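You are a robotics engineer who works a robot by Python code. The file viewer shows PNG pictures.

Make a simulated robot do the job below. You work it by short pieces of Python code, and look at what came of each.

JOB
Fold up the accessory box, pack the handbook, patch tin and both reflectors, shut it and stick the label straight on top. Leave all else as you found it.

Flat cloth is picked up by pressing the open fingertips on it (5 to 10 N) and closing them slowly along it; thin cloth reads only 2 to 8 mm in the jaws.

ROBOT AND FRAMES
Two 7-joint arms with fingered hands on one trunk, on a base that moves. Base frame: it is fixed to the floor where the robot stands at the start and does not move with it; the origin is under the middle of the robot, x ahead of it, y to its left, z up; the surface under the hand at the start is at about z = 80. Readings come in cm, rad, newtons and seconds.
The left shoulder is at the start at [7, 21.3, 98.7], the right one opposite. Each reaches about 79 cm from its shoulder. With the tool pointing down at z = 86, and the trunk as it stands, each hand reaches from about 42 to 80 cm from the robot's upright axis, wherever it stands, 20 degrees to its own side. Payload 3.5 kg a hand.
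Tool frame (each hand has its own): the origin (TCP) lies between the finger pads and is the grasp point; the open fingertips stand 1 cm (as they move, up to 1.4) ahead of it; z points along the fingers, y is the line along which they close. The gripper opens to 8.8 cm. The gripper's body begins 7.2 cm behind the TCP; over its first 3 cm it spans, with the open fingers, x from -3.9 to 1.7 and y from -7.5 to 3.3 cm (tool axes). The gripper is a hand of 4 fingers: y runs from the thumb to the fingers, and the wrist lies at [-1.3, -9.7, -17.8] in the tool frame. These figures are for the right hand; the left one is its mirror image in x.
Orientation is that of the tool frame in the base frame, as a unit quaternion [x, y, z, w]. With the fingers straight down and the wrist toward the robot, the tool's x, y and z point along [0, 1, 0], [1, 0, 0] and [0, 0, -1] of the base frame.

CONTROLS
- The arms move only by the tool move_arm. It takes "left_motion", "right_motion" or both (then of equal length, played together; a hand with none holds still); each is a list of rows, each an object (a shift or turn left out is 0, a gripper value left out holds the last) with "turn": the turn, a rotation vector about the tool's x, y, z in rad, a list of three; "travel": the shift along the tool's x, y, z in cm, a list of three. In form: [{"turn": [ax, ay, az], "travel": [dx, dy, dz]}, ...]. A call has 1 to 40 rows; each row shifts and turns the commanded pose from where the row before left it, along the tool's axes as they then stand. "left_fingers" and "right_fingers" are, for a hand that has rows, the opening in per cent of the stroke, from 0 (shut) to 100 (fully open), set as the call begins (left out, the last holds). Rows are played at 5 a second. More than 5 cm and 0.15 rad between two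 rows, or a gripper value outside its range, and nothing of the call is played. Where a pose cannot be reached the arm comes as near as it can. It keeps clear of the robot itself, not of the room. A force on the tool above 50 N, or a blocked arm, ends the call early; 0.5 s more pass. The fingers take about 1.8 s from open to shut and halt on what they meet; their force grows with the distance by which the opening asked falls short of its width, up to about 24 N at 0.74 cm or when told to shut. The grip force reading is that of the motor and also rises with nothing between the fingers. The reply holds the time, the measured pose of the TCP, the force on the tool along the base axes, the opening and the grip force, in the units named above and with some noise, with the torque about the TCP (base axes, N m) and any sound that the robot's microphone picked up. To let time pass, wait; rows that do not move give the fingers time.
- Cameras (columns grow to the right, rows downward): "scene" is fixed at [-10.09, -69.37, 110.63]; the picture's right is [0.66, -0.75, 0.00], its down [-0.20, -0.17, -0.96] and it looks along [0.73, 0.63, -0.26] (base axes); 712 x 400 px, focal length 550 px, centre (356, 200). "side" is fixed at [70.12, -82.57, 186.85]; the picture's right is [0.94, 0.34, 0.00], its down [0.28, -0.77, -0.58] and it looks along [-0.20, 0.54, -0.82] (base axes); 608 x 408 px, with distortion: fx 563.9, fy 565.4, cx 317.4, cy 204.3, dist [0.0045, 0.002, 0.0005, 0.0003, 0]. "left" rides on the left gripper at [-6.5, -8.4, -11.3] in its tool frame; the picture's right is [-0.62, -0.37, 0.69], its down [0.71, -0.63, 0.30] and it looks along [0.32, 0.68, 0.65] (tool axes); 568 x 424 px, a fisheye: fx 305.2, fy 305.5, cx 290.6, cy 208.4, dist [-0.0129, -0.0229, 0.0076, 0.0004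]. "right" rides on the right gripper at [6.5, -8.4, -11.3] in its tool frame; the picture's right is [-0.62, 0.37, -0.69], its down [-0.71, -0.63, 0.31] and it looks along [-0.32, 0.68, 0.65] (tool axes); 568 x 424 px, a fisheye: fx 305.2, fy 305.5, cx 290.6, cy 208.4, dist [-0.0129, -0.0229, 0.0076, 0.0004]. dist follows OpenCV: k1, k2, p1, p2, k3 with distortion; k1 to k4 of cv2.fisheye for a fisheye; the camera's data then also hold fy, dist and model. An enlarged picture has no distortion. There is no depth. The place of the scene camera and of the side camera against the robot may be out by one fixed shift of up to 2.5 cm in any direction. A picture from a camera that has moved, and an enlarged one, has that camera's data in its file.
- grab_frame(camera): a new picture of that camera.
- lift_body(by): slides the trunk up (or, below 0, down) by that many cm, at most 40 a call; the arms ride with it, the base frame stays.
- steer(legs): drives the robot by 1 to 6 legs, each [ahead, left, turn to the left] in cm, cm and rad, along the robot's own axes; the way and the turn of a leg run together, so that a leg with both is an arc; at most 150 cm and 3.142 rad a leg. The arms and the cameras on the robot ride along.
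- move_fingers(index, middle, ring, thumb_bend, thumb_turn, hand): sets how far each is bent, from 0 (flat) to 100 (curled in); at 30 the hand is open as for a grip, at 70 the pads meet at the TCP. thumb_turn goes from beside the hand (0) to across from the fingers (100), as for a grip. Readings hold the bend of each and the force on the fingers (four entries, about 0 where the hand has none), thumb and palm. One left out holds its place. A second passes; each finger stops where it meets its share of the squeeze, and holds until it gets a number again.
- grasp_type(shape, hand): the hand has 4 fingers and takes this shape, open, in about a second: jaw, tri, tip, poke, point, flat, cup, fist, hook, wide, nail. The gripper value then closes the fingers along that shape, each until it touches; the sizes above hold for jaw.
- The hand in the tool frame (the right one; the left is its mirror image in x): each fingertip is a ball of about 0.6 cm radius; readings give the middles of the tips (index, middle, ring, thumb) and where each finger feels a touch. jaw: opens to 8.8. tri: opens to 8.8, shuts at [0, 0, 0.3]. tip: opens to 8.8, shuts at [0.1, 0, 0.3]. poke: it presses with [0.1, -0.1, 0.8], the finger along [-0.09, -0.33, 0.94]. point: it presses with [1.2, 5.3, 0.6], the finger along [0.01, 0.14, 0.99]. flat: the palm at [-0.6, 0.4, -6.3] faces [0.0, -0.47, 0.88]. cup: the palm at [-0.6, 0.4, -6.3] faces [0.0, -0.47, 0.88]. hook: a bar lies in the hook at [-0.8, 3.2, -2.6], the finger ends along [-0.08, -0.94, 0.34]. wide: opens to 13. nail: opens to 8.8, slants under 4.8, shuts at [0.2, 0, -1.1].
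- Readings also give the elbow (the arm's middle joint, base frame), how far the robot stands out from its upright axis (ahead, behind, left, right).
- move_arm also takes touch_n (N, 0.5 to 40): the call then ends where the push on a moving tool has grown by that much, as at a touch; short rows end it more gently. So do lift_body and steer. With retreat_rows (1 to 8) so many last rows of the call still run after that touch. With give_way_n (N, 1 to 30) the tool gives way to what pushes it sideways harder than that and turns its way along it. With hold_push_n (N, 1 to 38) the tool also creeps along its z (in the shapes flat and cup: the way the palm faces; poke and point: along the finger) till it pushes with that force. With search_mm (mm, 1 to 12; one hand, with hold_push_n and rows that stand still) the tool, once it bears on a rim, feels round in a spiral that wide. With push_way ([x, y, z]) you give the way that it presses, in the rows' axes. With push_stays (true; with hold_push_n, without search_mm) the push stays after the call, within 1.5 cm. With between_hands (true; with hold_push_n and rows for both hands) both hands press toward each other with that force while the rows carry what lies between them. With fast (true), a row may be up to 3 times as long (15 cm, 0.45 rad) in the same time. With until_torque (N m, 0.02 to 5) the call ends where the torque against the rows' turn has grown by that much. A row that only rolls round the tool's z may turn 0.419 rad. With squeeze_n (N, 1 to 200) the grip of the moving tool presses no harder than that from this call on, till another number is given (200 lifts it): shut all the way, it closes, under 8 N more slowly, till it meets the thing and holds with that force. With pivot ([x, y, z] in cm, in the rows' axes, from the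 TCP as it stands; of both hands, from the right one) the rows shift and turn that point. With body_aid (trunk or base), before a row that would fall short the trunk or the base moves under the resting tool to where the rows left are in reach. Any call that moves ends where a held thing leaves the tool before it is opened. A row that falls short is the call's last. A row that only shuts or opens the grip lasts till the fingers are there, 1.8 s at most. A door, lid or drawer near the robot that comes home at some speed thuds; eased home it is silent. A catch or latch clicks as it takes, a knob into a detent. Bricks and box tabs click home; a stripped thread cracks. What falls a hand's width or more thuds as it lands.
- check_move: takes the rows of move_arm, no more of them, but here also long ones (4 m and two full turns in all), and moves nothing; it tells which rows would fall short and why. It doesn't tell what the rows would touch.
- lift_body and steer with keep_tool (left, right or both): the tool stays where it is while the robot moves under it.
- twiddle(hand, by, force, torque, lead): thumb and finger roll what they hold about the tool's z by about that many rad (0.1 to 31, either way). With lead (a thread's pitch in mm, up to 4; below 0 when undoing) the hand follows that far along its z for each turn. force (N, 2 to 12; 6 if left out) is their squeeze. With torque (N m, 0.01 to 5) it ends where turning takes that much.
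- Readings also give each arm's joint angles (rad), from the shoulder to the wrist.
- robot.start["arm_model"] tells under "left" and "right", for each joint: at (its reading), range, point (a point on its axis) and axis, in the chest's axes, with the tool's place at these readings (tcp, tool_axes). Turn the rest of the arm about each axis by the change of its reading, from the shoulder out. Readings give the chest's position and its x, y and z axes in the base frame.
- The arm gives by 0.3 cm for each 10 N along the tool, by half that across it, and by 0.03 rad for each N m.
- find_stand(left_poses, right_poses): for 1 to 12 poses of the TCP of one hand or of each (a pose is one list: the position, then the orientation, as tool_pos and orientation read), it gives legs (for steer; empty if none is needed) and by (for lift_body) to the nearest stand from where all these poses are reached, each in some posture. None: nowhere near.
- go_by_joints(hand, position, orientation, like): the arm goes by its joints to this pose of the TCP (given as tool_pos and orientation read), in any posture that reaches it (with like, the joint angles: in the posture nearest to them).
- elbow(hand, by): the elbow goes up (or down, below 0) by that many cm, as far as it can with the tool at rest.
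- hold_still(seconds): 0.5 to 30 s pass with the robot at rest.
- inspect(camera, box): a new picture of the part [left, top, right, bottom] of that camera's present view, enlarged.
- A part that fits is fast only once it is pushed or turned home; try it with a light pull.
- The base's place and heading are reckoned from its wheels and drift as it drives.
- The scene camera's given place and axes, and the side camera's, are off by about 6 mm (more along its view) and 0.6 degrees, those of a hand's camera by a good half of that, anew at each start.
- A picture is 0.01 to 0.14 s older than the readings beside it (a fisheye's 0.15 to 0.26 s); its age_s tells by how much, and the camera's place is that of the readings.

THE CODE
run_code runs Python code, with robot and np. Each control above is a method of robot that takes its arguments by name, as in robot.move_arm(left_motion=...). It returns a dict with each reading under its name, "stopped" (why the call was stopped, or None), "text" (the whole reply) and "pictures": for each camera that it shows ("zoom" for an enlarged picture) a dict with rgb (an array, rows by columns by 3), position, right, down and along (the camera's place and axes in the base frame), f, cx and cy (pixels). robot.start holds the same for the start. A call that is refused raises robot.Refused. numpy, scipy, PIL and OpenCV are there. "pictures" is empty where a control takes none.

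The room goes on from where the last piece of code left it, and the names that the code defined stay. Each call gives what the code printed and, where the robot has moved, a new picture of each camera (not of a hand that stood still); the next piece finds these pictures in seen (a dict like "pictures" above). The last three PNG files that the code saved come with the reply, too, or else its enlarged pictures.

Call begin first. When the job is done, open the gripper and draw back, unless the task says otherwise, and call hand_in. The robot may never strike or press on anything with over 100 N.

Request:
begin()

```text
The code runs in /workdir/runs/start0.
time_s: 0.0
left_tool_pos: [55.32, 10.59, 99.6]
left_orientation: [0.707, 0.707, -0.001, -0.001]
left_contact_force: [-0.1, 0.2, -0.1]
left_ft_torque: [-0.02, -0.02, 0.02]
left_width: 8.77
left_finger_force: 0.0
left_shape: jaw
left_bend: [30.0, 30.0, 30.0, 30.0, 97.0]
left_finger forces: [0.1, 0.0, 0.1, 0.0, 0.0, 0.0]
left_fingertips: [[-0.54, 4.9, 0.23], [0.89, 4.99, 0.29], [2.29, 5.02, 0.13], [0.02, -5.0, 0.13]]
left_joint angles: [2.813, 0.037, 0.429, 1.662, 0.431, -0.513, 0.002]
left_elbow: [18.93, 21.11, 125.9]
right_tool_pos: [47.92, -29.25, 100.19]
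right_orientation: [0.707, 0.707, -0.001, 0.0]
right_contact_force: [1.2, -1.1, 0.3]
right_ft_torque: [-0.03, 0.0, -0.02]
right_width: 8.75
right_finger_force: 0.0
right_shape: jaw
right_bend: [30.0, 30.0, 30.0, 30.0, 97.0]
right_finger forces: [0.1, 0.0, 0.0, 0.1, 0.1, 0.1]
right_fingertips: [[0.51, 4.98, 0.19], [-0.98, 5.02, 0.32], [-2.29, 5.06, -0.06], [-0.01, -4.98, 0.07]]
right_joint angles: [2.965, -0.195, -0.616, 1.932, -0.634, -0.454, -0.021]
right_elbow: [14.53, -17.25, 126.97]
trunk travel left (down, up): [-55.0, 29.0]
robot x, y, heading: [-0.19, 0.18, 0.004]
stands out: [61.6, 26.5, 27.4, 34.7]
chest position: [0.3, -0.09, 98.69]
chest axes: [[1.0, 0.0, -0.0026], [0.0, 1.0, 0.0004], [0.0026, -0.0004, 1.0]]
at 0 s; pictures: scene, right, left, side
```

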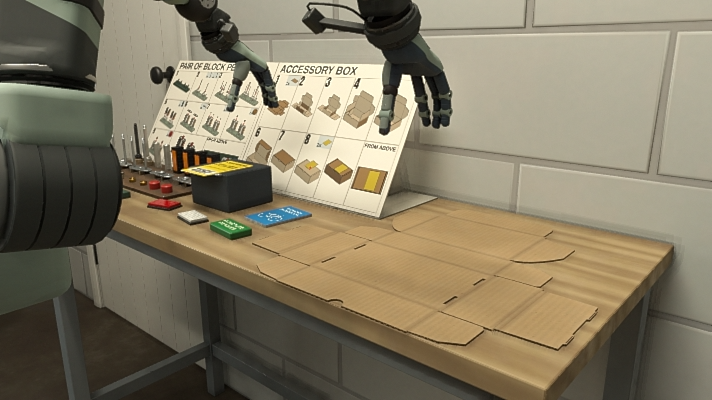

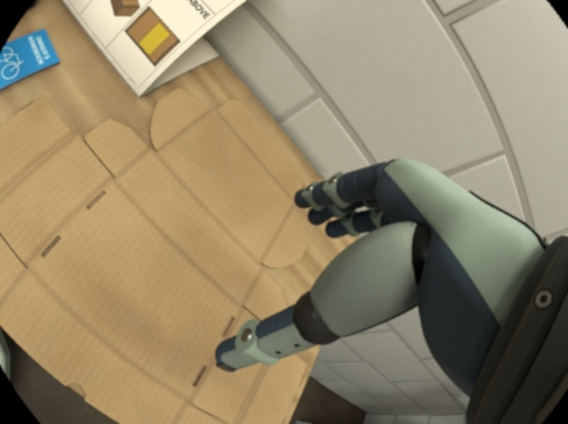

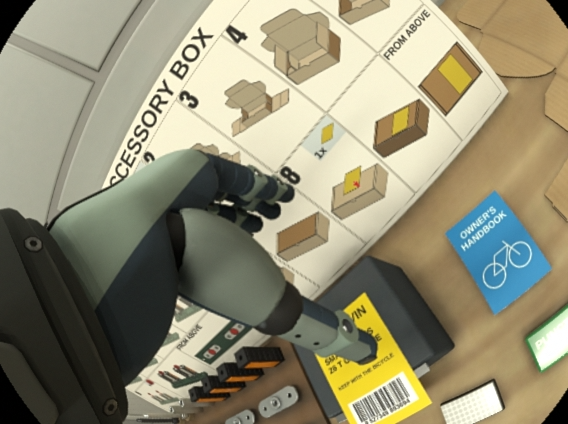

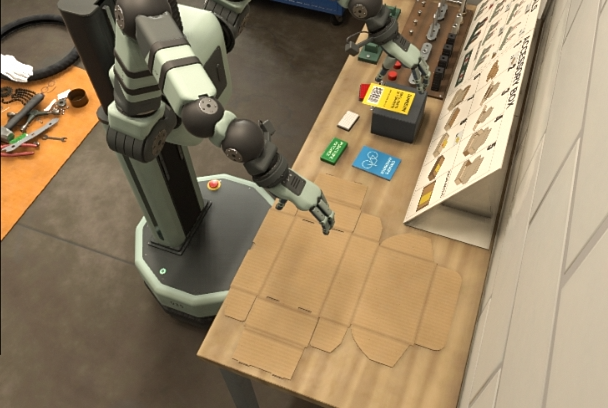

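```python
r=robot.inspect(camera="scene", box=[255,55,425,225])
from PIL import Image
Image.fromarray(r['pictures']['zoom']['rgb']).save('a.png')
print(r['pictures']['zoom']['rgb'].shape)
r=robot.inspect(camera="side", box=[210,160,480,390])
Image.fromarray(r['pictures']['zoom']['rgb']).save('b.png')
r=robot.inspect(camera="scene", box=[230,180,620,370])
Image.fromarray(r['pictures']['zoom']['rgb']).save('c.png')
print(robot.start.keys())
print(robot.start['arm_model'])
print({k:v for k,v in r['pictures']['zoom'].items() if k!='rgb'})
```

```text
(400, 712, 3)
dict_keys(['stopped', 'text', 'time_s', 'left_tool_pos', 'left_orientation', 'left_contact_force', 'left_ft_torque', 'left_width', 'left_finger_force', 'left_shape', 'left_bend', 'left_finger forces', 'left_fingertips', 'left_joint angles', 'left_elbow', 'right_tool_pos', 'right_orientation', 'right_contact_force', 'right_ft_torque', 'right_width', 'right_finger_force', 'right_shape', 'right_bend', 'right_finger forces', 'right_fingertips', 'right_joint angles', 'right_elbow', 'trunk travel left (down, up)', 'robot x, y, heading', 'stands out', 'chest position', 'chest axes', 'pictures', 'arm_model'])
{'left': {'at': [2.81365, 0.03595, 0.43005, 1.66103, 0.43057, -0.51348, 0.00192], 'range': [[-1.15192, 2.96706], [-0.40143, 2.56563], [-2.56563, 2.56563], [0.03491, 2.51327], [-1.46608, 1.46608], [-2.00713, 2.00713], [-3.00197, 3.00197]], 'point': [[6.75, 14.58, 0.03], [6.75, 21.32, 0.03], [9.57, 21.65, 8.41], [18.68, 21.19, 27.17], [38.3, 11.91, 21.84], [44.94, 11.91, 18.97], [48.26, 11.91, 14.6]], 'axis': [[0.0, -1.0, 0.0004], [-0.9475, 0.0001, 0.3196], [-0.3194, -0.0363, -0.9469], [0.3846, 0.9083, -0.1645], [0.3962, -0.0014, 0.9182], [-0.0015, -1.0, -0.0009], [-0.6051, 0.0002, 0.7961]], 'slides': [False, False, False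, False, False, False, False], 'tcp': [54.7, 10.64, 1.23], 'tool_axes': [[0.0, 1.0, -0.0003], [1.0, 0.0, 0.0041], [0.0041, -0.0003, -1.0]]}, 'right': {'at': [2.96531, -0.19618, -0.61662, 1.9326, -0.63355, -0.45413, -0.02025], 'range': [[-1.15192, 2.96706], [-0.40143, 2.56563], [-2.56563, 2.56563], [0.03491, 2.51327], [-1.46608, 1.46608], [-2.00713, 2.00713], [-3.00197, 3.00197]], 'point': [[6.75, -14.5, 0.04], [6.75, -21.25, 0.04], [8.25, -19.52, 8.59], [14.13, -17.13, 28.46], [31.16, -30.47, 22.85], [37.62, -30.54, 19.6], [40.94, -30.54, 15.22]], 'axis': [[0.0, -1.0, 0.0004], [0.985, -0.0001, -0.1728], [0.1695, 0.1953, 0.966], [0.5421, 0.8001, -0.2569], [-0.4498, 0.018, -0.8929], [-0.0167, -0.9998, -0.0118], [0.6051, -0.0007, -0.7962]], 'slides': [False, False, False, False, False, False, False], 'tcp': [47.38, -29.29, 1.85], 'tool_axes': [[0.0006, 1.0, -0.0004], [1.0, -0.0006, 0.0041], [0.0041, -0.0004, -1.0]]}}
{'position': array([-10.09, -69.37, 110.63]), 'right': array([ 0.656 , -0.7547,  0.    ]), 'down': array([-0.1987, -0.1727, -0.9647]), 'along': array([ 0.7281,  0.6329, -0.2633]), 'f': 1003.2, 'cx': 230.0, 'cy': 63.1, 'age_s': 0.056}
at 0 s; pictures: a.png, b.png, c.png
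```

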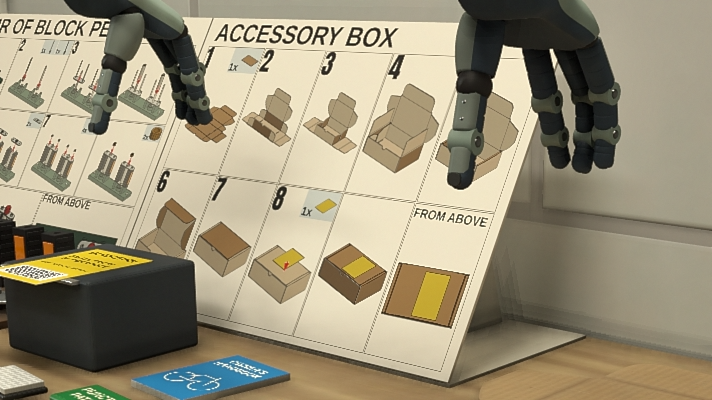

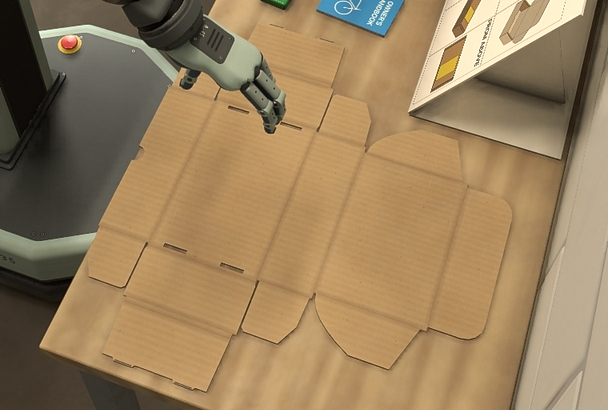

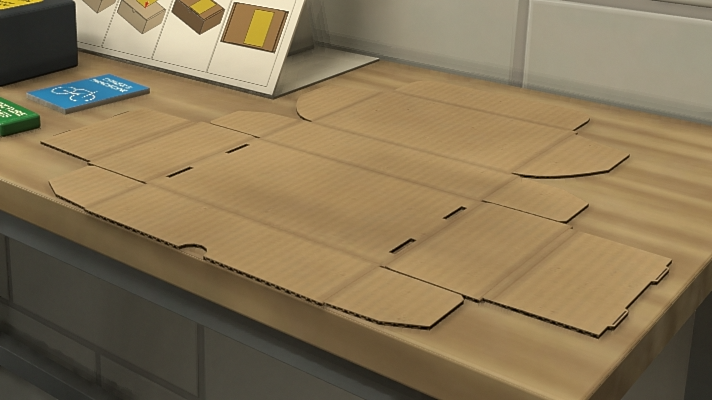

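```python
def zoom(cam, box, name):
    r=robot.inspect(camera=cam, box=box)
    Image.fromarray(r['pictures']['zoom']['rgb']).save(name)
    return r['pictures']['zoom']
zoom("scene",[255,72,365,134],'a.png')
zoom("left",[190,0,400,160],'b.png')
zoom("left",[270,20,500,270],'c.png')
```

```text
at 0 s; pictures: a.png, b.png, c.png
```

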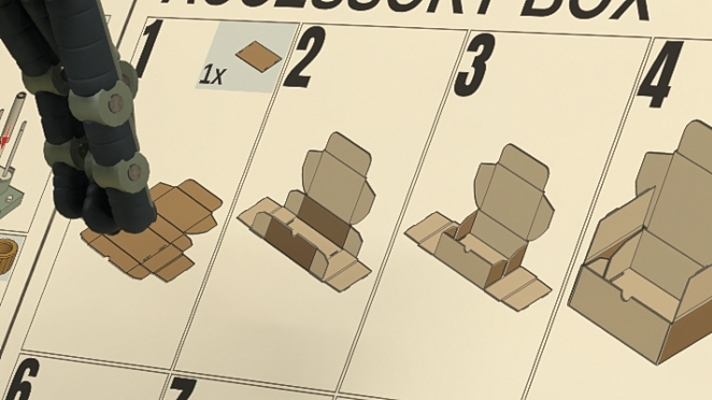

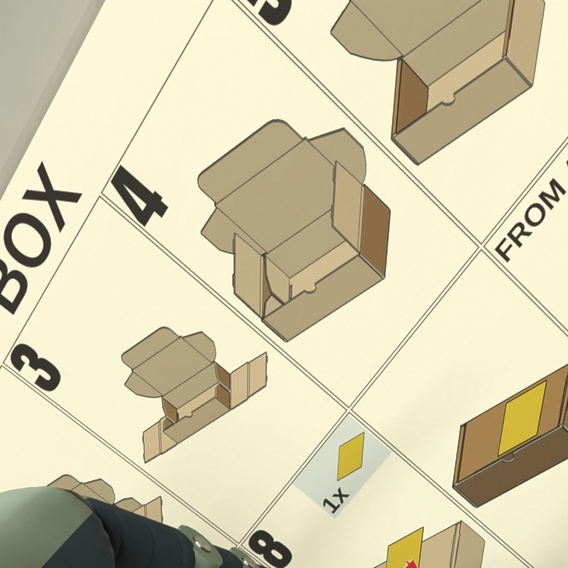

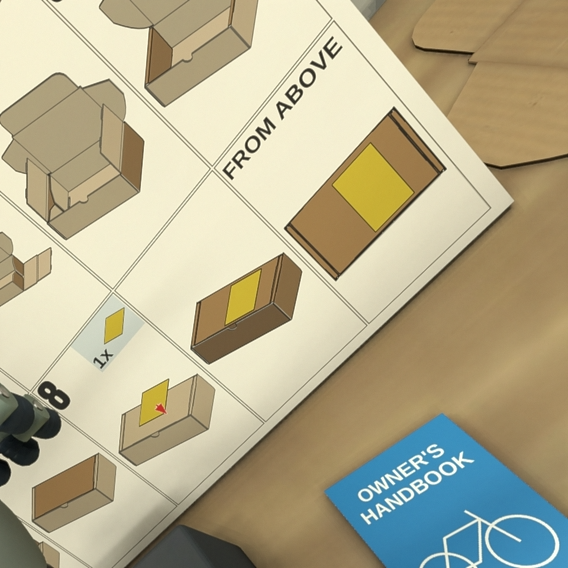

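```python
zoom("scene",[240,125,345,200],'a.png')
zoom("scene",[140,150,320,250],'b.png')
zoom("side",[310,50,440,190],'c.png')
```

```text
at 0 s; pictures: a.png, b.png, c.png
```

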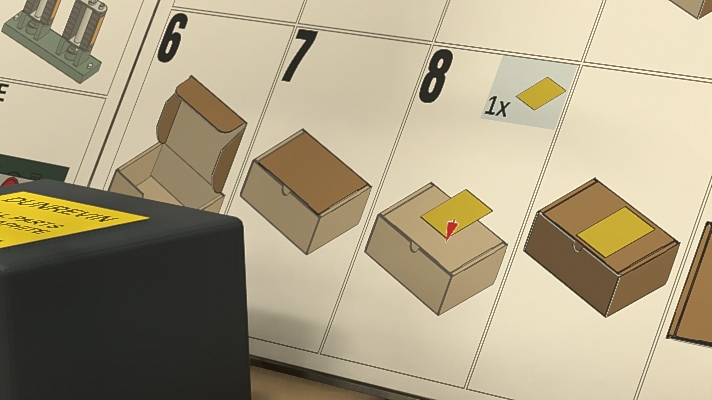

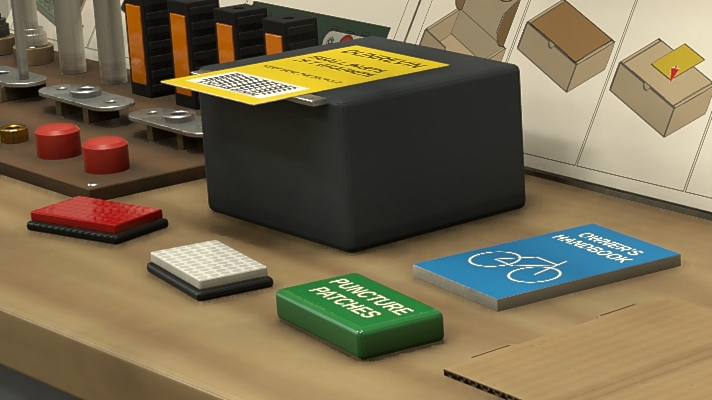

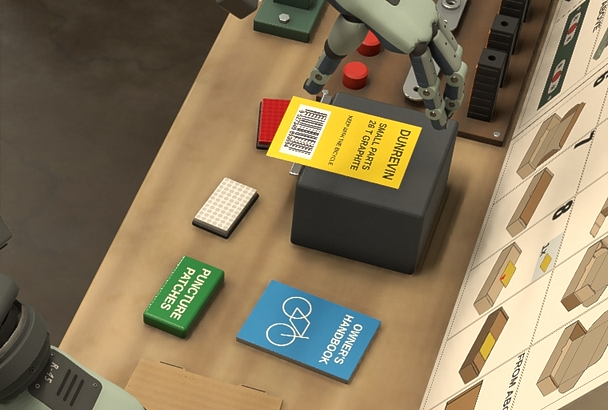

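```python
import cv2
from scipy.spatial.transform import Rotation as Rot
for c in ['scene','side','left','right']:
    print(c,{k:v for k,v in robot.start['pictures'][c].items() if k!='rgb'})
def ray(cam,u,v):
    fx=cam['f']; fy=cam.get('fy',fx) or fx
    K=np.array([[fx,0,cam['cx']],[0,fy,cam['cy']],[0,0,1.]])
    d=cam.get('dist',None); m=cam.get('model',None)
    p=np.array([[[u,v]]],float)
    if d is None: x,y=(u-cam['cx'])/fx,(v-cam['cy'])/fy
    elif 'fish' in str(m): x,y=cv2.fisheye.undistortPoints(p,K,np.array(d,float))[0,0]
    else: x,y=cv2.undistortPoints(p,K,np.array(d,float))[0,0]
    w=x*np.array(cam['right'])+y*np.array(cam['down'])+np.array(cam['along'])
    return np.array(cam['position'],float),w/np.linalg.norm(w)
def onz(cam,u,v,z):
    o,w=ray(cam,u,v); return o+w*(z-o[2])/w[2]
def proj(cam,P):
    P=np.atleast_2d(np.array(P,float))-np.array(cam['position'])
    q=np.stack([P@np.array(cam['right']),P@np.array(cam['down']),P@np.array(cam['along'])],1)
    fx=cam['f']; fy=cam.get('fy',fx) or fx
    d=cam.get('dist',None); m=cam.get('model',None)
    if d is not None and 'fish' in str(m):
        r=np.hypot(q[:,0],q[:,1]); th=np.arctan2(r,q[:,2]); k=d
        td=th*(1+k[0]*th**2+k[1]*th**4+k[2]*th**6+k[3]*th**8)
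        x=q[:,0]/np.maximum(r,1e-9)*td; y=q[:,1]/np.maximum(r,1e-9)*td
    else:
        x=q[:,0]/q[:,2]; y=q[:,1]/q[:,2]
        if d is not None:
            k1,k2,p1,p2,k3=d; r2=x*x+y*y; s=1+k1*r2+k2*r2*r2+k3*r2**3
            x,y=x*s+2*p1*x*y+p2*(r2+2*x*x), y*s+p1*(r2+2*y*y)+2*p2*x*y
    return np.stack([x*fx+cam['cx'],y*fy+cam['cy']],1)
def tri(*obs):
    A=np.zeros((3,3)); b=np.zeros(3)
    rs=[ray(*o) for o in obs]
    for o,w in rs:
        M=np.eye(3)-np.outer(w,w); A+=M; b+=M@o
    p=np.linalg.solve(A,b)
    return p,[round(float(np.linalg.norm(np.cross(p-o,w))),2) for o,w in rs]
def ortho(cam,z,x0,x1,y0,y1,s=15,grid=5,name=None):
    # top view: up = +x, right = -y
    H=int((x1-x0)*s); W=int((y1-y0)*s)
    X,Y=np.meshgrid(x1-(np.arange(H)+.5)/s,y1-(np.arange(W)+.5)/s,indexing='ij')
    uv=proj(cam,np.stack([X.ravel(),Y.ravel(),np.full(X.size,z)],1)).astype(np.float32)
    im=cv2.remap(np.ascontiguousarray(cam['rgb']),uv[:,0].reshape(H,W),uv[:,1].reshape(H,W),cv2.INTER_CUBIC)
    if grid:
        ov=im.copy()
        for x in np.arange(np.ceil(x0/grid)*grid,x1,grid):
            v=int((x1-x)*s); cv2.line(ov,(0,v),(W,v),(0,255,255),1); cv2.putText(im,'%g'%x,(2,v-2),0,0.4,(255,255,255),1)
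        for y in np.arange(np.ceil(y0/grid)*grid,y1,grid):
            u=int((y1-y)*s); cv2.line(ov,(u,0),(u,H),(0,255,255),1); cv2.putText(im,'%g'%y,(u+2,12),0,0.4,(255,255,255),1)
        im=cv2.addWeighted(im,0.8,ov,0.2,0)
    if name: Image.fromarray(im).save(name)
    return im
np.set_printoptions(precision=2,suppress=True)
zs=zoom("side",[210,160,480,390],'t.png')
zc=zoom("scene",[230,180,620,370],'t.png')
ortho(zs,80.3,25,85,-65,-5,name='a.png')
ortho(zc,80.3,25,85,-65,-5,name='b.png')
ortho(robot.start['pictures']['right'],80.3,25,85,-65,-5,name='c.png')
```

```text
scene {'position': array([-10.09, -69.37, 110.63]), 'right': array([ 0.656 , -0.7547,  0.    ]), 'down': array([-0.1987, -0.1727, -0.9647]), 'along': array([ 0.7281,  0.6329, -0.2633]), 'f': 549.5, 'cx': 356.0, 'cy': 200.0, 'age_s': 0.056}
side {'position': array([ 70.12, -82.57, 186.85]), 'right': array([0.9398, 0.3418, 0.    ]), 'down': array([ 0.2792, -0.7676, -0.5769]), 'along': array([-0.1972,  0.5422, -0.8168]), 'f': 563.9, 'cx': 317.4, 'cy': 204.3, 'fy': 565.4, 'dist': array([0.0045, 0.002 , 0.0005, 0.0003, 0.    ]), 'model': 'radial', 'age_s': 0.032}
left {'position': array([ 46.9 ,   4.03, 110.89]), 'right': array([-0.3691, -0.6199, -0.6924]), 'down': array([-0.6302,  0.7145, -0.3037]), 'along': array([ 0.6831,  0.3242, -0.6545]), 'f': 305.2, 'cx': 290.6, 'cy': 208.4, 'fy': 305.5, 'dist': array([-0.0129, -0.0229,  0.0076,  0.0004]), 'model': 'fisheye', 'age_s': 0.244}
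right {'position': array([ 39.58, -22.79, 111.49]), 'right': array([ 0.3672, -0.6204,  0.693 ]), 'down': array([-0.6317, -0.7133, -0.3038]), 'along': array([ 0.6828, -0.3262, -0.6538]), 'f': 305.2, 'cx': 290.6, 'cy': 208.4, 'fy': 305.5, 'dist': array([-0.0129, -0.0229,  0.0076,  0.0004]), 'model': 'fisheye', 'age_s': 0.17}
at 0 s; pictures: a.png, b.png, c.png
```

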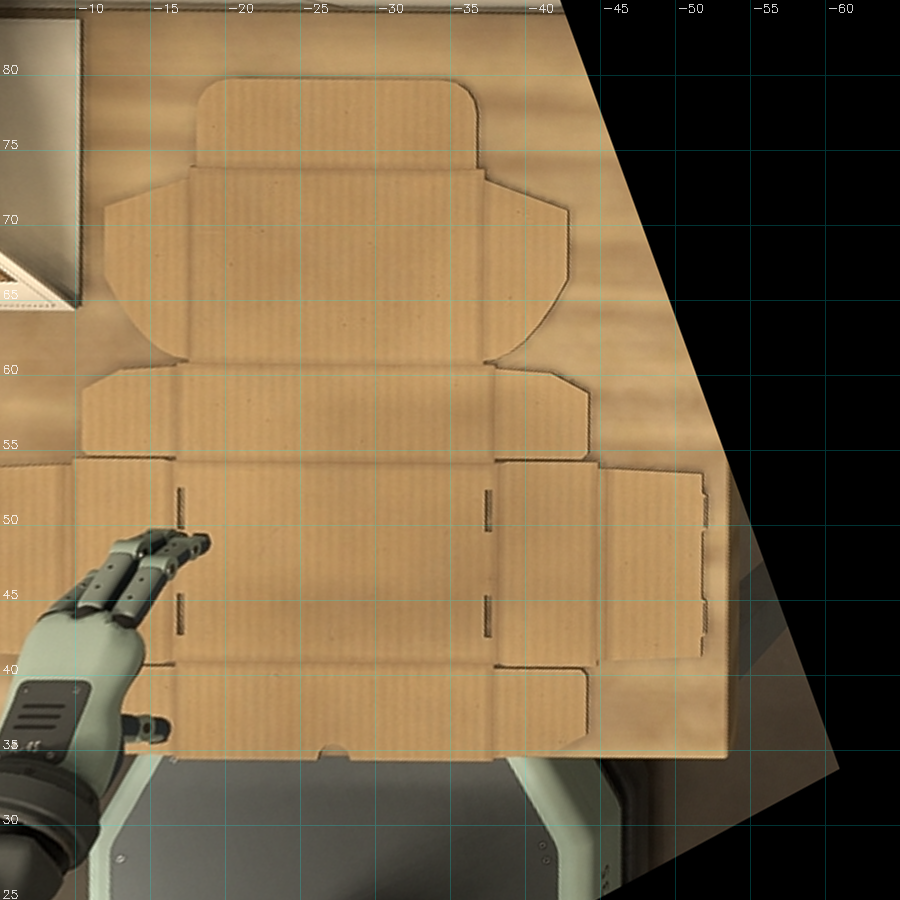

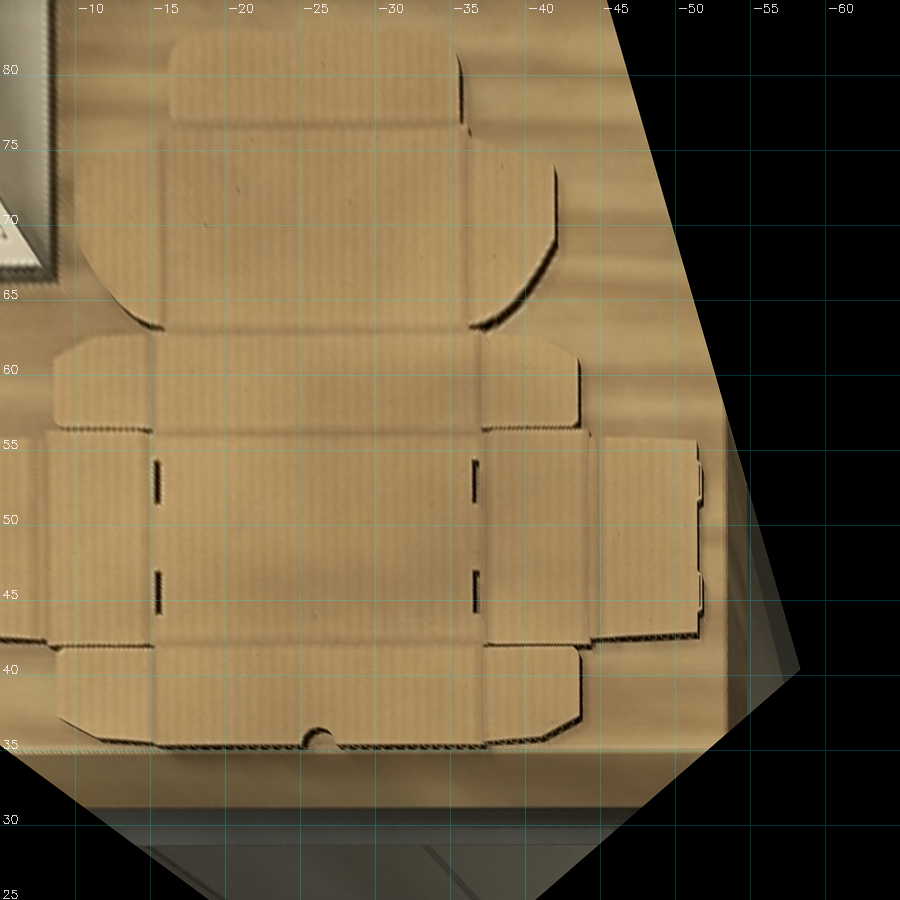

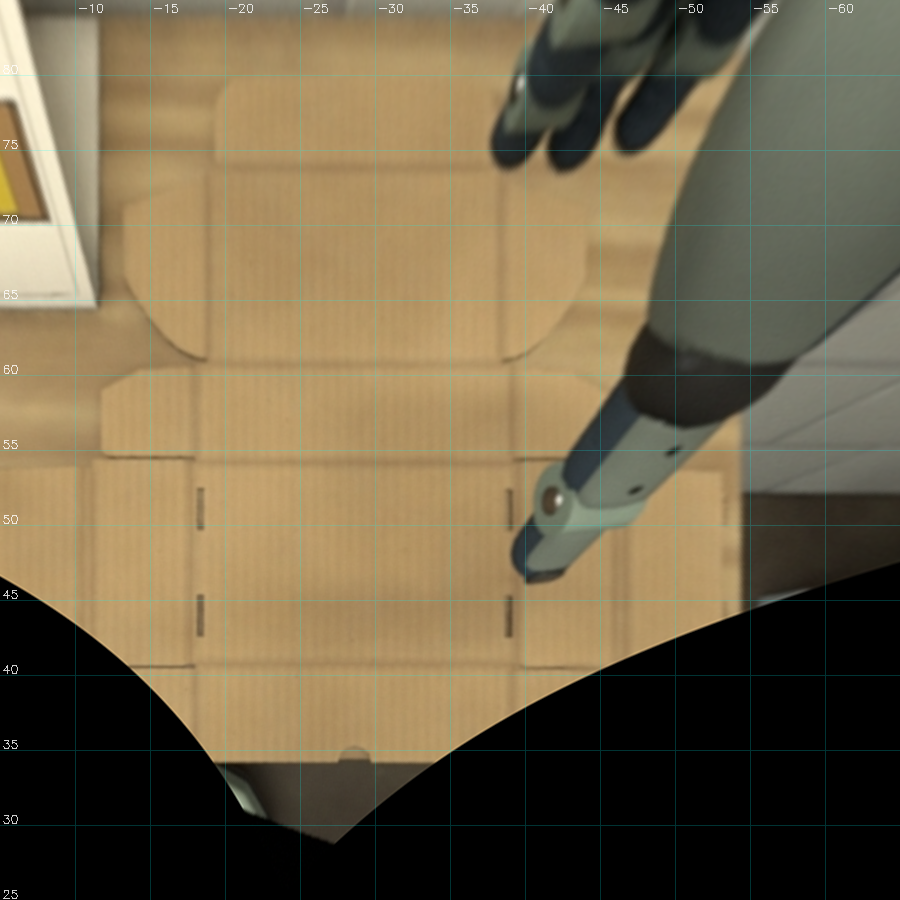

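```python
S=robot.start['pictures']
ortho(S['side'],0,-120,60,-70,110,s=4,grid=10,name='a.png')
zs2=zoom("side",[310,50,440,190],'t.png')
ortho(zs2,81,30,75,-10,35,s=18,name='b.png')
ortho(S['left'],81,30,75,-10,35,s=18,name='c.png')
```

```text
at 0 s; pictures: t.png, b.png, c.png
```

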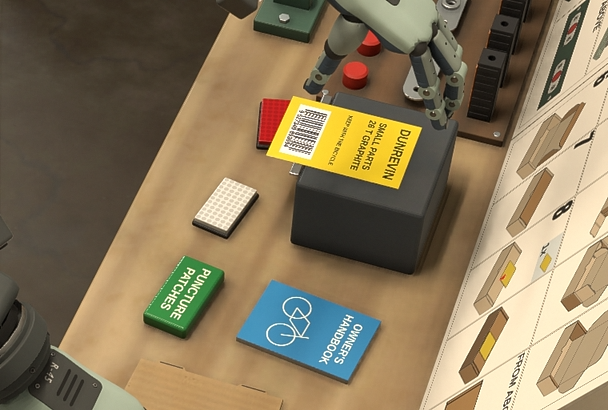

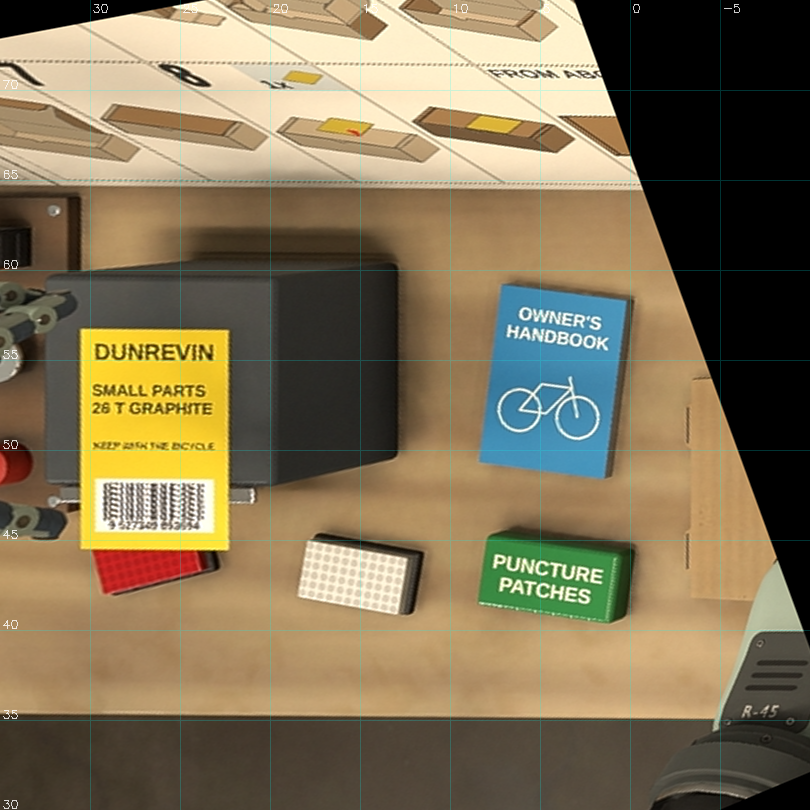

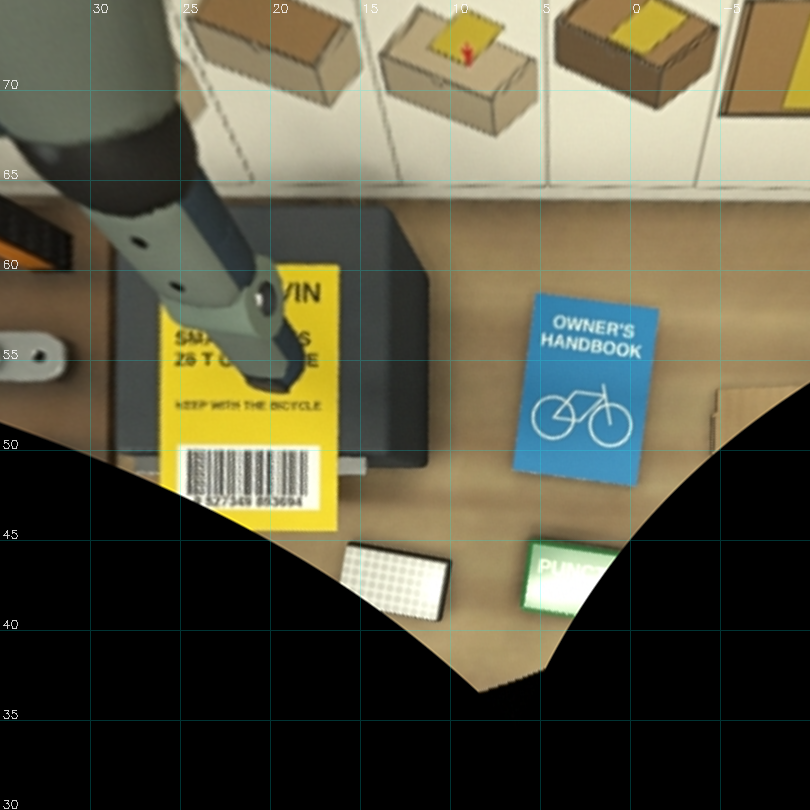

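View /workdir/runs/start0/a.png

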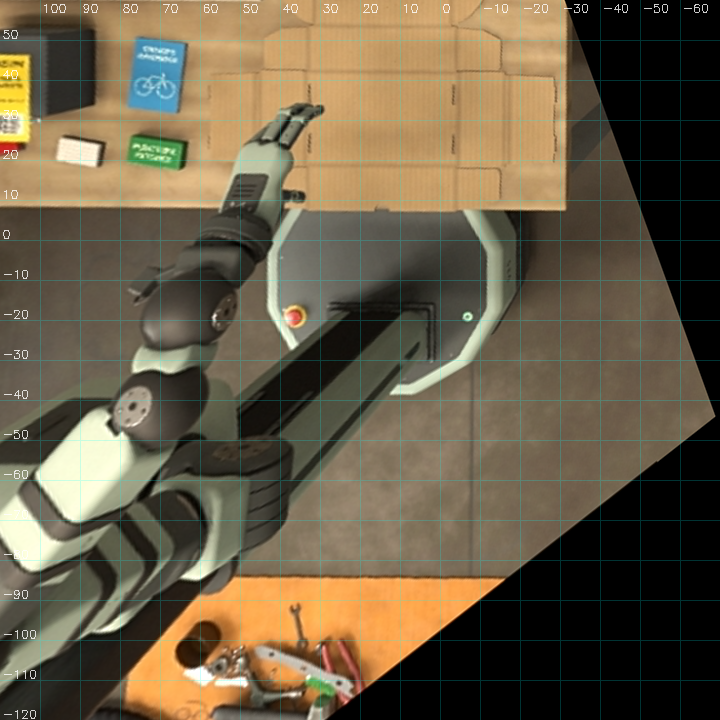

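```python
R0=np.array([[0,1,0],[1,0,0],[0,0,-1.]]).T
def ORI(yaw=0,pitch=0,roll=0):
    # degrees; pitch>0 tilts the fingers ahead (away from wrist), roll>0 tilts the fingers to the left, then yaw about vertical
    return Rot.from_euler('z',yaw,degrees=True).as_matrix()@Rot.from_euler('y',-pitch,degrees=True).as_matrix()@Rot.from_euler('x',roll,degrees=True).as_matrix()@R0
LAST=dict(robot.start)
def upd(r):
    global LAST
    LAST=dict(LAST); LAST.update({k:v for k,v in r.items() if k!='pictures'}); return r
def pose(h): return np.array(LAST[h+'_tool_pos'],float),Rot.from_quat(LAST[h+'_orientation']).as_matrix()
def tips(h):
    p,R=pose(h); return p+np.array(LAST[h+'_fingertips'])@R.T
def st(h):
    print(h,'pos',np.array(LAST[h+'_tool_pos']),'F',np.array(LAST[h+'_contact_force']),'w',LAST[h+'_width'],'ff',LAST.get(h+'_finger forces'),'stop',LAST.get('stopped'))
r=upd(robot.grasp_type(shape='nail',hand='right'))
print(r['text'])
z1=zoom('scene',[350,20,480,150],'a.png')
r=upd(robot.move_arm(right_motion=[{'travel':[0,0,0]}]*3,right_fingers=40))
print(r['right_fingertips'],r['right_bend'],r['right_width'])
z1=zoom('scene',[350,20,480,150],'b.png')
z1=zoom('right',[170,120,470,420],'c.png')
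```

```text
time_s: 0.9
left_tool_pos: [55.3, 10.57, 99.62]
left_orientation: [0.707, 0.707, 0.0, -0.002]
left_contact_force: [-0.4, -0.1, 0.2]
left_ft_torque: [-0.03, 0.04, -0.02]
left_width: 8.77
left_finger_force: 0.2
left_shape: jaw
left_bend: [30.0, 30.0, 30.0, 30.0, 97.0]
left_finger forces: [0.1, 0.0, 0.0, 0.0, 0.0, 0.1]
left_fingertips: [[-0.54, 4.9, 0.23], [0.89, 4.99, 0.29], [2.29, 5.02, 0.13], [0.02, -5.0, 0.13]]
left_joint angles: [2.813, 0.035, 0.431, 1.66, 0.431, -0.515, 0.002]
left_elbow: [18.93, 21.11, 125.9]
right_tool_pos: [47.89, -29.28, 100.23]
right_orientation: [0.707, 0.707, -0.001, 0.0]
right_contact_force: [-0.1, -0.4, 0.0]
right_ft_torque: [0.01, -0.01, 0.03]
right_width: 8.8
right_finger_force: 0.1
right_shape: nail
right_bend: [31.0, 90.0, 92.0, 33.0, 97.0]
right_finger forces: [0.0, 0.1, 0.0, 0.0, 0.0, 0.0]
right_fingertips: [[-0.02, 4.92, 0.22], [-0.82, -0.29, -3.62], [-2.07, -0.58, -4.15], [-0.01, -4.98, 0.07]]
right_joint angles: [2.965, -0.195, -0.618, 1.932, -0.634, -0.457, -0.021]
right_elbow: [14.39, -17.11, 127.17]
trunk travel left (down, up): [-55.0, 29.0]
robot x, y, heading: [-0.19, 0.18, 0.004]
stands out: [61.6, 26.5, 27.4, 34.8]
chest position: [0.3, -0.09, 98.69]
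chest axes: [[1.0, 0.0, -0.0025], [0.0, 1.0, 0.0004], [0.0025, -0.0004, 1.0]]
[[0.14, 2.31, -0.99], [-0.78, -0.33, -3.97], [-2.08, -0.62, -4.59], [0.09, -2.44, -1.1]] [63.0, 93.0, 95.0, 43.0, 100.0] 3.44
at 4 s; pictures: scene, right, side, a.png, b.png, c.png
```

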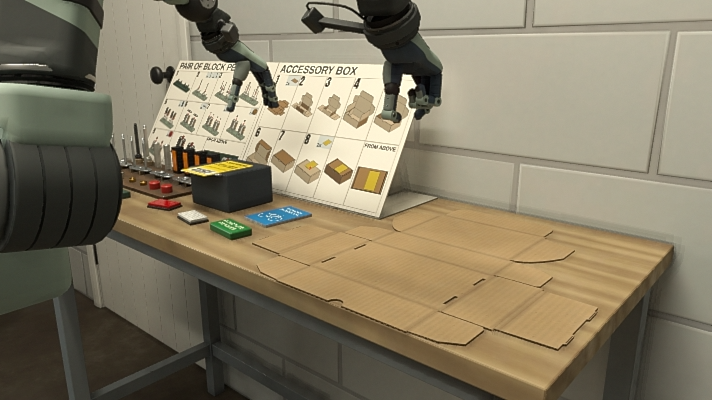

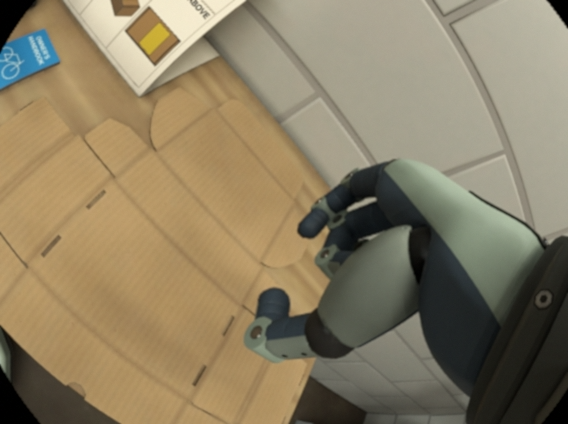

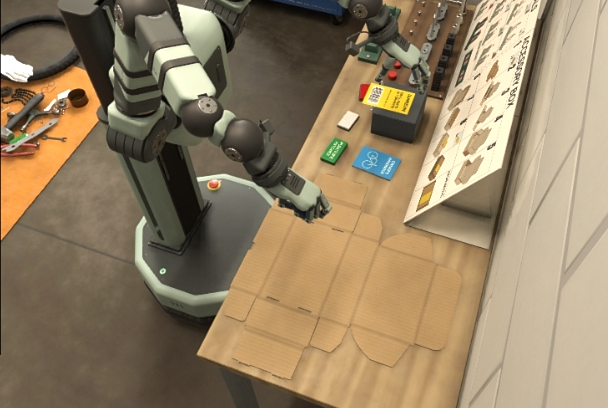

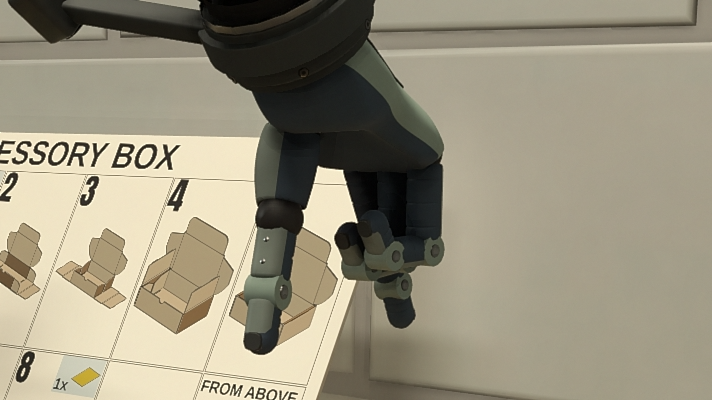

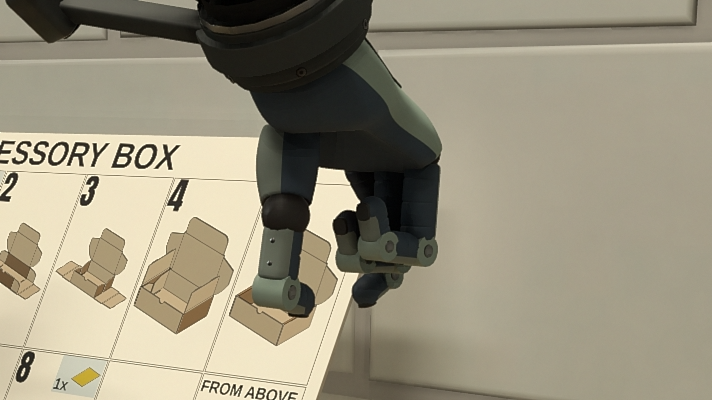

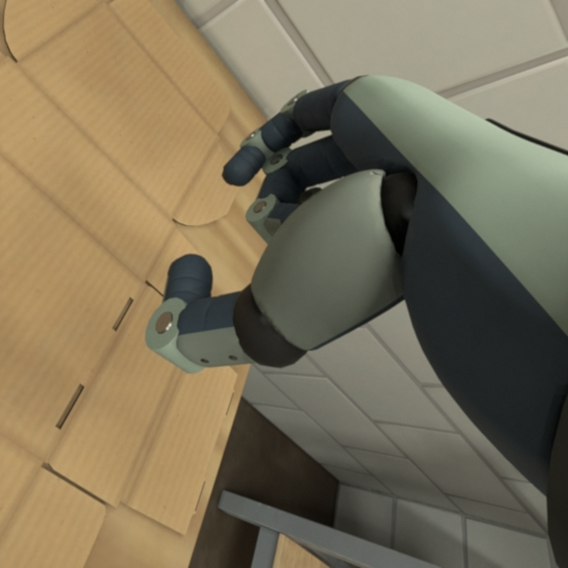

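```python
from scipy.optimize import least_squares
AM=robot.start['arm_model']
def fk_chest(h,q,allpts=False):
    m=AM[h]; R=np.eye(3); t=np.zeros(3); pts=[]
    for i in range(7):
        a=np.array(m['axis'][i]); a=a/np.linalg.norm(a); p=np.array(m['point'][i])
        pts.append(R@p+t)
        Ri=Rot.from_rotvec(a*(q[i]-m['at'][i])).as_matrix()
        t=t+R@(p-Ri@p); R=R@Ri
    P=R@np.array(m['tcp'])+t; RR=R@np.array(m['tool_axes']).T
    return (P,RR,np.array(pts)) if allpts else (P,RR)
def chest(): return np.array(LAST['chest position'],float),np.array(LAST['chest axes'],float).T
def ik(h,P,R,cp=None,cR=None,q0=None,tries=1):
    if cp is None: cp,cR=chest()
    if cR is None: cR=np.eye(3)
    Pl=cR.T@(np.array(P,float)-cp); Rl=cR.T@R
    rg=np.array(AM[h]['range']); lo,hi=rg[:,0]+0.03,rg[:,1]-0.03; mid=(lo+hi)/2; half=(hi-lo)/2
    best=None; rng=np.random.default_rng(0)
    for k in range(tries):
        qs=np.clip(np.array(q0 if q0 is not None else LAST[h+'_joint angles']),lo+1e-3,hi-1e-3) if k==0 else rng.uniform(lo,hi)
        def f(q):
            p,r=fk_chest(h,q)
            return np.concatenate([p-Pl,20*Rot.from_matrix(r@Rl.T).as_rotvec(),0.15*((q-mid)/half)**3])
        s=least_squares(f,qs,bounds=(lo,hi),max_nfev=60)
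        e=np.linalg.norm(s.fun[:6])
        if best is None or s.cost<best[2]: best=(s.x,e,s.cost)
    q=best[0]; pts=fk_chest(h,q,True)[2]@cR.T+cp
    return q,best[1],pts
for cp in [(-12,-24,99),(-12,-24,112),(-5,-24,112),(-12,-24,122)]:
    print(cp)
    for nm,h,P,R in [('Rmid','right',(47,-29,81),ORI()),('Rfront','right',(35,-29,80),ORI()),('Rfar','right',(76,-29,81),ORI()),
                     ('Rside90','right',(47,-45,81),ORI(90)),('Rside-90','right',(47,-50,81),ORI(-90)),('Lside-90','left',(47,-10,81),ORI(-90)),('Lside90','left',(47,-5,81),ORI(90)),
                     ('Rpitch60','right',(38,-29,82),ORI(0,60)),('Lmid','left',(47,-25,81),ORI(-45)),('Litem','left',(43,22,81),ORI(0)),('Llabel','left',(48,18,88),ORI(0,70))]:
        q,e,pts=ik(h,P,R,np.array(cp,float),np.eye(3))
        print('  ',nm,round(e,2),q,'elb',pts[3])
```

```text
(-12, -24, 99)
   Rmid 0.0 [ 2.14  0.12  0.87  1.53  0.86  0.04 -0.15] elb [ 20.59 -46.53 113.53]
   Rfront 0.0 [2.3  0.15 0.92 2.07 0.96 0.22 0.25] elb [ 17.95 -47.51 117.37]
   Rfar 11.0 [ 1.61 -0.22 -0.2   0.2   0.   -0.48  0.33] elb [ 23.73 -39.25  97.32]
   Rside90 0.0 [ 1.99  0.4   0.28  0.94 -0.55 -1.15 -1.29] elb [ 21.   -55.97 107.69]
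   Rside-90 0.0 [ 2.07 -0.22  0.04  1.07  0.99 -0.88  0.96] elb [ 21.38 -38.65 110.29]
   Lside-90 0.0 [ 2.02  0.29  0.35  1.04 -0.41 -1.04 -1.31] elb [ 21.58   4.95 109.09]
   Lside90 0.01 [ 1.99 -0.37  0.04  0.89  1.13 -1.02  0.91] elb [ 21.02 -13.49 107.52]
   Rpitch60 0.0 [ 1.76  0.25  0.83  2.19  0.31  1.97 -0.57] elb [ 23.68 -50.62 102.7 ]
   Lmid 0.0 [ 1.96  0.23  1.08  1.36  0.64 -0.18 -1.05] elb [ 22.38   1.67 108.86]
   Litem 0.0 [ 2.38  0.39 -0.58  1.5  -0.52 -0.21 -0.36] elb [ 14.96  10.02 116.61]
   Llabel 0.01 [ 1.39  1.32  1.1   1.67 -0.98  0.27 -1.77] elb [ 4.05 25.31 96.02]
(-12, -24, 112)
   Rmid 0.01 [ 1.8   0.12  0.88  1.43  0.79  0.31 -0.24] elb [ 23.95 -46.57 117.03]
   Rfront 0.0 [1.9  0.1  0.84 1.94 0.94 0.55 0.21] elb [ 23.34 -46.07 119.86]
   Rfar 12.68 [ 1.42 -0.23 -0.3   0.2   0.   -0.32  0.41] elb [ 22.95 -39.43 104.97]
   Rside90 0.0 [ 1.67  0.37  0.33  0.78 -0.5  -1.04 -1.45] elb [ 22.7  -55.13 112.17]
   Rside-90 0.0 [ 1.75 -0.19  0.08  0.92  0.96 -0.71  1.08] elb [ 23.71 -39.4  114.55]
   Lside-90 0.0 [ 1.72  0.26  0.36  0.89 -0.4  -0.92 -1.44] elb [ 23.59   4.   113.61]
   Lside90 0.0 [ 1.69 -0.37 -0.02  0.79  0.96 -0.9   1.15] elb [ 22.47 -13.18 112.6 ]
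   Rpitch60 0.31 [ 1.56 -0.06  0.44  1.84  0.01  1.98 -0.43] elb [ 24.09 -42.25 109.04]
   Lmid 0.0 [ 1.65  0.21  1.07  1.26  0.51 -0.01 -1.21] elb [ 24.13   1.13 113.15]
   Litem 0.0 [ 2.05  1.02  0.4   1.42  0.26 -0.06 -1.07] elb [ 10.48  21.92 117.18]
   Llabel 0.0 [ 1.58  0.2  -0.45  1.43  0.24  1.77  0.72] elb [ 23.48   4.3  109.86]
(-5, -24, 112)
   Rmid 0.0 [1.88 0.14 0.86 1.76 0.87 0.45 0.  ] elb [ 30.42 -47.22 119.35]
   Rfront 0.0 [ 1.96 -0.05  0.81  2.19  1.07  0.62  0.6 ] elb [ 29.66 -41.68 121.39]
   Rfar 6.9 [ 1.42 -0.25 -0.28  0.2   0.   -0.43  0.39] elb [ 29.84 -38.8  105.08]
   Rside90 0.0 [ 1.94  0.4   0.09  1.33 -0.52 -0.74 -1.56] elb [ 28.17 -56.56 119.33]
   Rside-90 0.0 [ 1.95 -0.07  0.3   1.43  1.01 -0.43  1.26] elb [ 30.02 -42.32 120.5 ]
   Lside-90 0.0 [ 1.94  0.36  0.31  1.41 -0.28 -0.66 -1.61] elb [ 28.81   6.85 119.53]
   Lside90 0.0 [ 1.91 -0.22  0.37  1.32  1.1  -0.53  1.3 ] elb [ 29.56 -10.07 119.16]
   Rpitch60 4.19 [ 1.61 -0.04  0.45  2.07  0.    1.98 -0.45] elb [ 31.27 -42.91 110.66]
   Lmid 0.0 [ 1.73  0.31  1.03  1.64  0.51  0.21 -1.07] elb [ 30.46   4.04 115.1 ]
   Litem 0.0 [ 2.15  0.51 -0.57  1.68 -0.61  0.15 -0.57] elb [ 23.97  13.06 123.76]
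   Llabel 0.6 [ 1.6   0.17 -0.56  1.69  0.    1.98  0.58] elb [ 30.64   3.79 110.48]
(-12, -24, 122)
   Rmid 0.0 [ 1.55  0.06  0.81  1.21  0.63  0.39 -0.34] elb [ 24.28 -44.88 119.45]
   Rfront 0.01 [1.59 0.09 0.79 1.72 0.8  0.72 0.01] elb [ 24.36 -46.   120.74]
   Rfar 15.43 [ 1.28 -0.23 -0.43  0.2   0.   -0.19  0.52] elb [ 21.8  -39.69 111.25]
   Rside90 0.02 [ 1.28  0.26  0.69  0.31 -0.03 -1.2  -1.93] elb [ 21.85 -51.13 111.55]
   Rside-90 0.0 [ 1.41 -0.23 -0.18  0.6   0.76 -0.83  1.25] elb [ 22.76 -38.9  114.7 ]
   Lside-90 0.0 [ 1.36  0.2   0.6   0.51 -0.15 -1.01 -1.73] elb [ 22.84   1.63 113.57]
   Lside90 0.0 [ 1.33 -0.37 -0.37  0.47  0.67 -1.05  1.42] elb [ 21.17 -12.41 112.72]
   Rpitch60 0.0 [ 1.2  -0.09  0.48  1.41  0.44  1.92 -0.06] elb [ 21.15 -41.16 109.19]
   Lmid 0.0 [ 1.38  0.15  1.1   1.02  0.41  0.02 -1.39] elb [ 23.56  -0.89 115.27]
   Litem 0.0 [ 1.65  0.9   0.43  1.19 -0.03 -0.04 -0.97] elb [ 14.25  19.63 121.05]
   Llabel 0.0 [ 1.16  0.38 -0.44  0.81 -0.87  1.61 -0.29] elb [ 18.43   9.35 108.86]
at 4 s; pictures: none, as the robot has not moved
```

```python
r=upd(robot.lift_body(by=8))
r=upd(robot.steer(legs=[[-8,-26,0]]))
print(r['text'])
```

```text
time_s: 7.8
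left_tool_pos: [47.37, -15.16, 107.52]
left_orientation: [0.705, 0.709, -0.001, -0.001]
left_contact_force: [0.0, 0.7, 0.3]
left_ft_torque: [0.02, 0.02, -0.02]
left_width: 8.77
left_finger_force: 0.1
left_shape: jaw
left_bend: [30.0, 30.0, 30.0, 30.0, 97.0]
left_finger forces: [0.0, 0.0, 0.0, 0.1, 0.0, 0.0]
left_fingertips: [[-0.54, 4.9, 0.23], [0.89, 4.99, 0.29], [2.29, 5.02, 0.13], [0.02, -5.0, 0.13]]
left_joint angles: [2.813, 0.037, 0.433, 1.66, 0.435, -0.515, 0.0]
left_elbow: [10.96, -4.69, 133.88]
right_tool_pos: [40.19, -55.09, 108.25]
right_orientation: [0.706, 0.708, -0.001, 0.0]
right_contact_force: [-0.5, 0.2, -0.7]
right_ft_torque: [0.02, 0.01, -0.01]
right_width: 3.44
right_finger_force: 0.0
right_shape: nail
right_bend: [63.0, 93.0, 95.0, 43.0, 100.0]
right_finger forces: [0.0, 0.0, 0.1, 0.1, 0.0, 0.1]
right_fingertips: [[0.14, 2.31, -0.99], [-0.78, -0.33, -3.97], [-2.08, -0.62, -4.59], [0.09, -2.44, -1.1]]
right_joint angles: [2.967, -0.201, -0.623, 1.934, -0.642, -0.457, -0.017]
right_elbow: [6.65, -43.08, 134.91]
trunk travel left (down, up): [-63.0, 21.0]
robot x, y, heading: [-7.78, -26.12, 0.003]
stands out: [61.6, 26.5, 27.5, 34.7]
chest position: [-7.53, -26.01, 106.77]
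chest axes: [[1.0, 0.0047, -0.0027], [-0.0047, 1.0, 0.0001], [0.0027, 0.0, 1.0]]
at 8 s; pictures: scene, right, left, side
```

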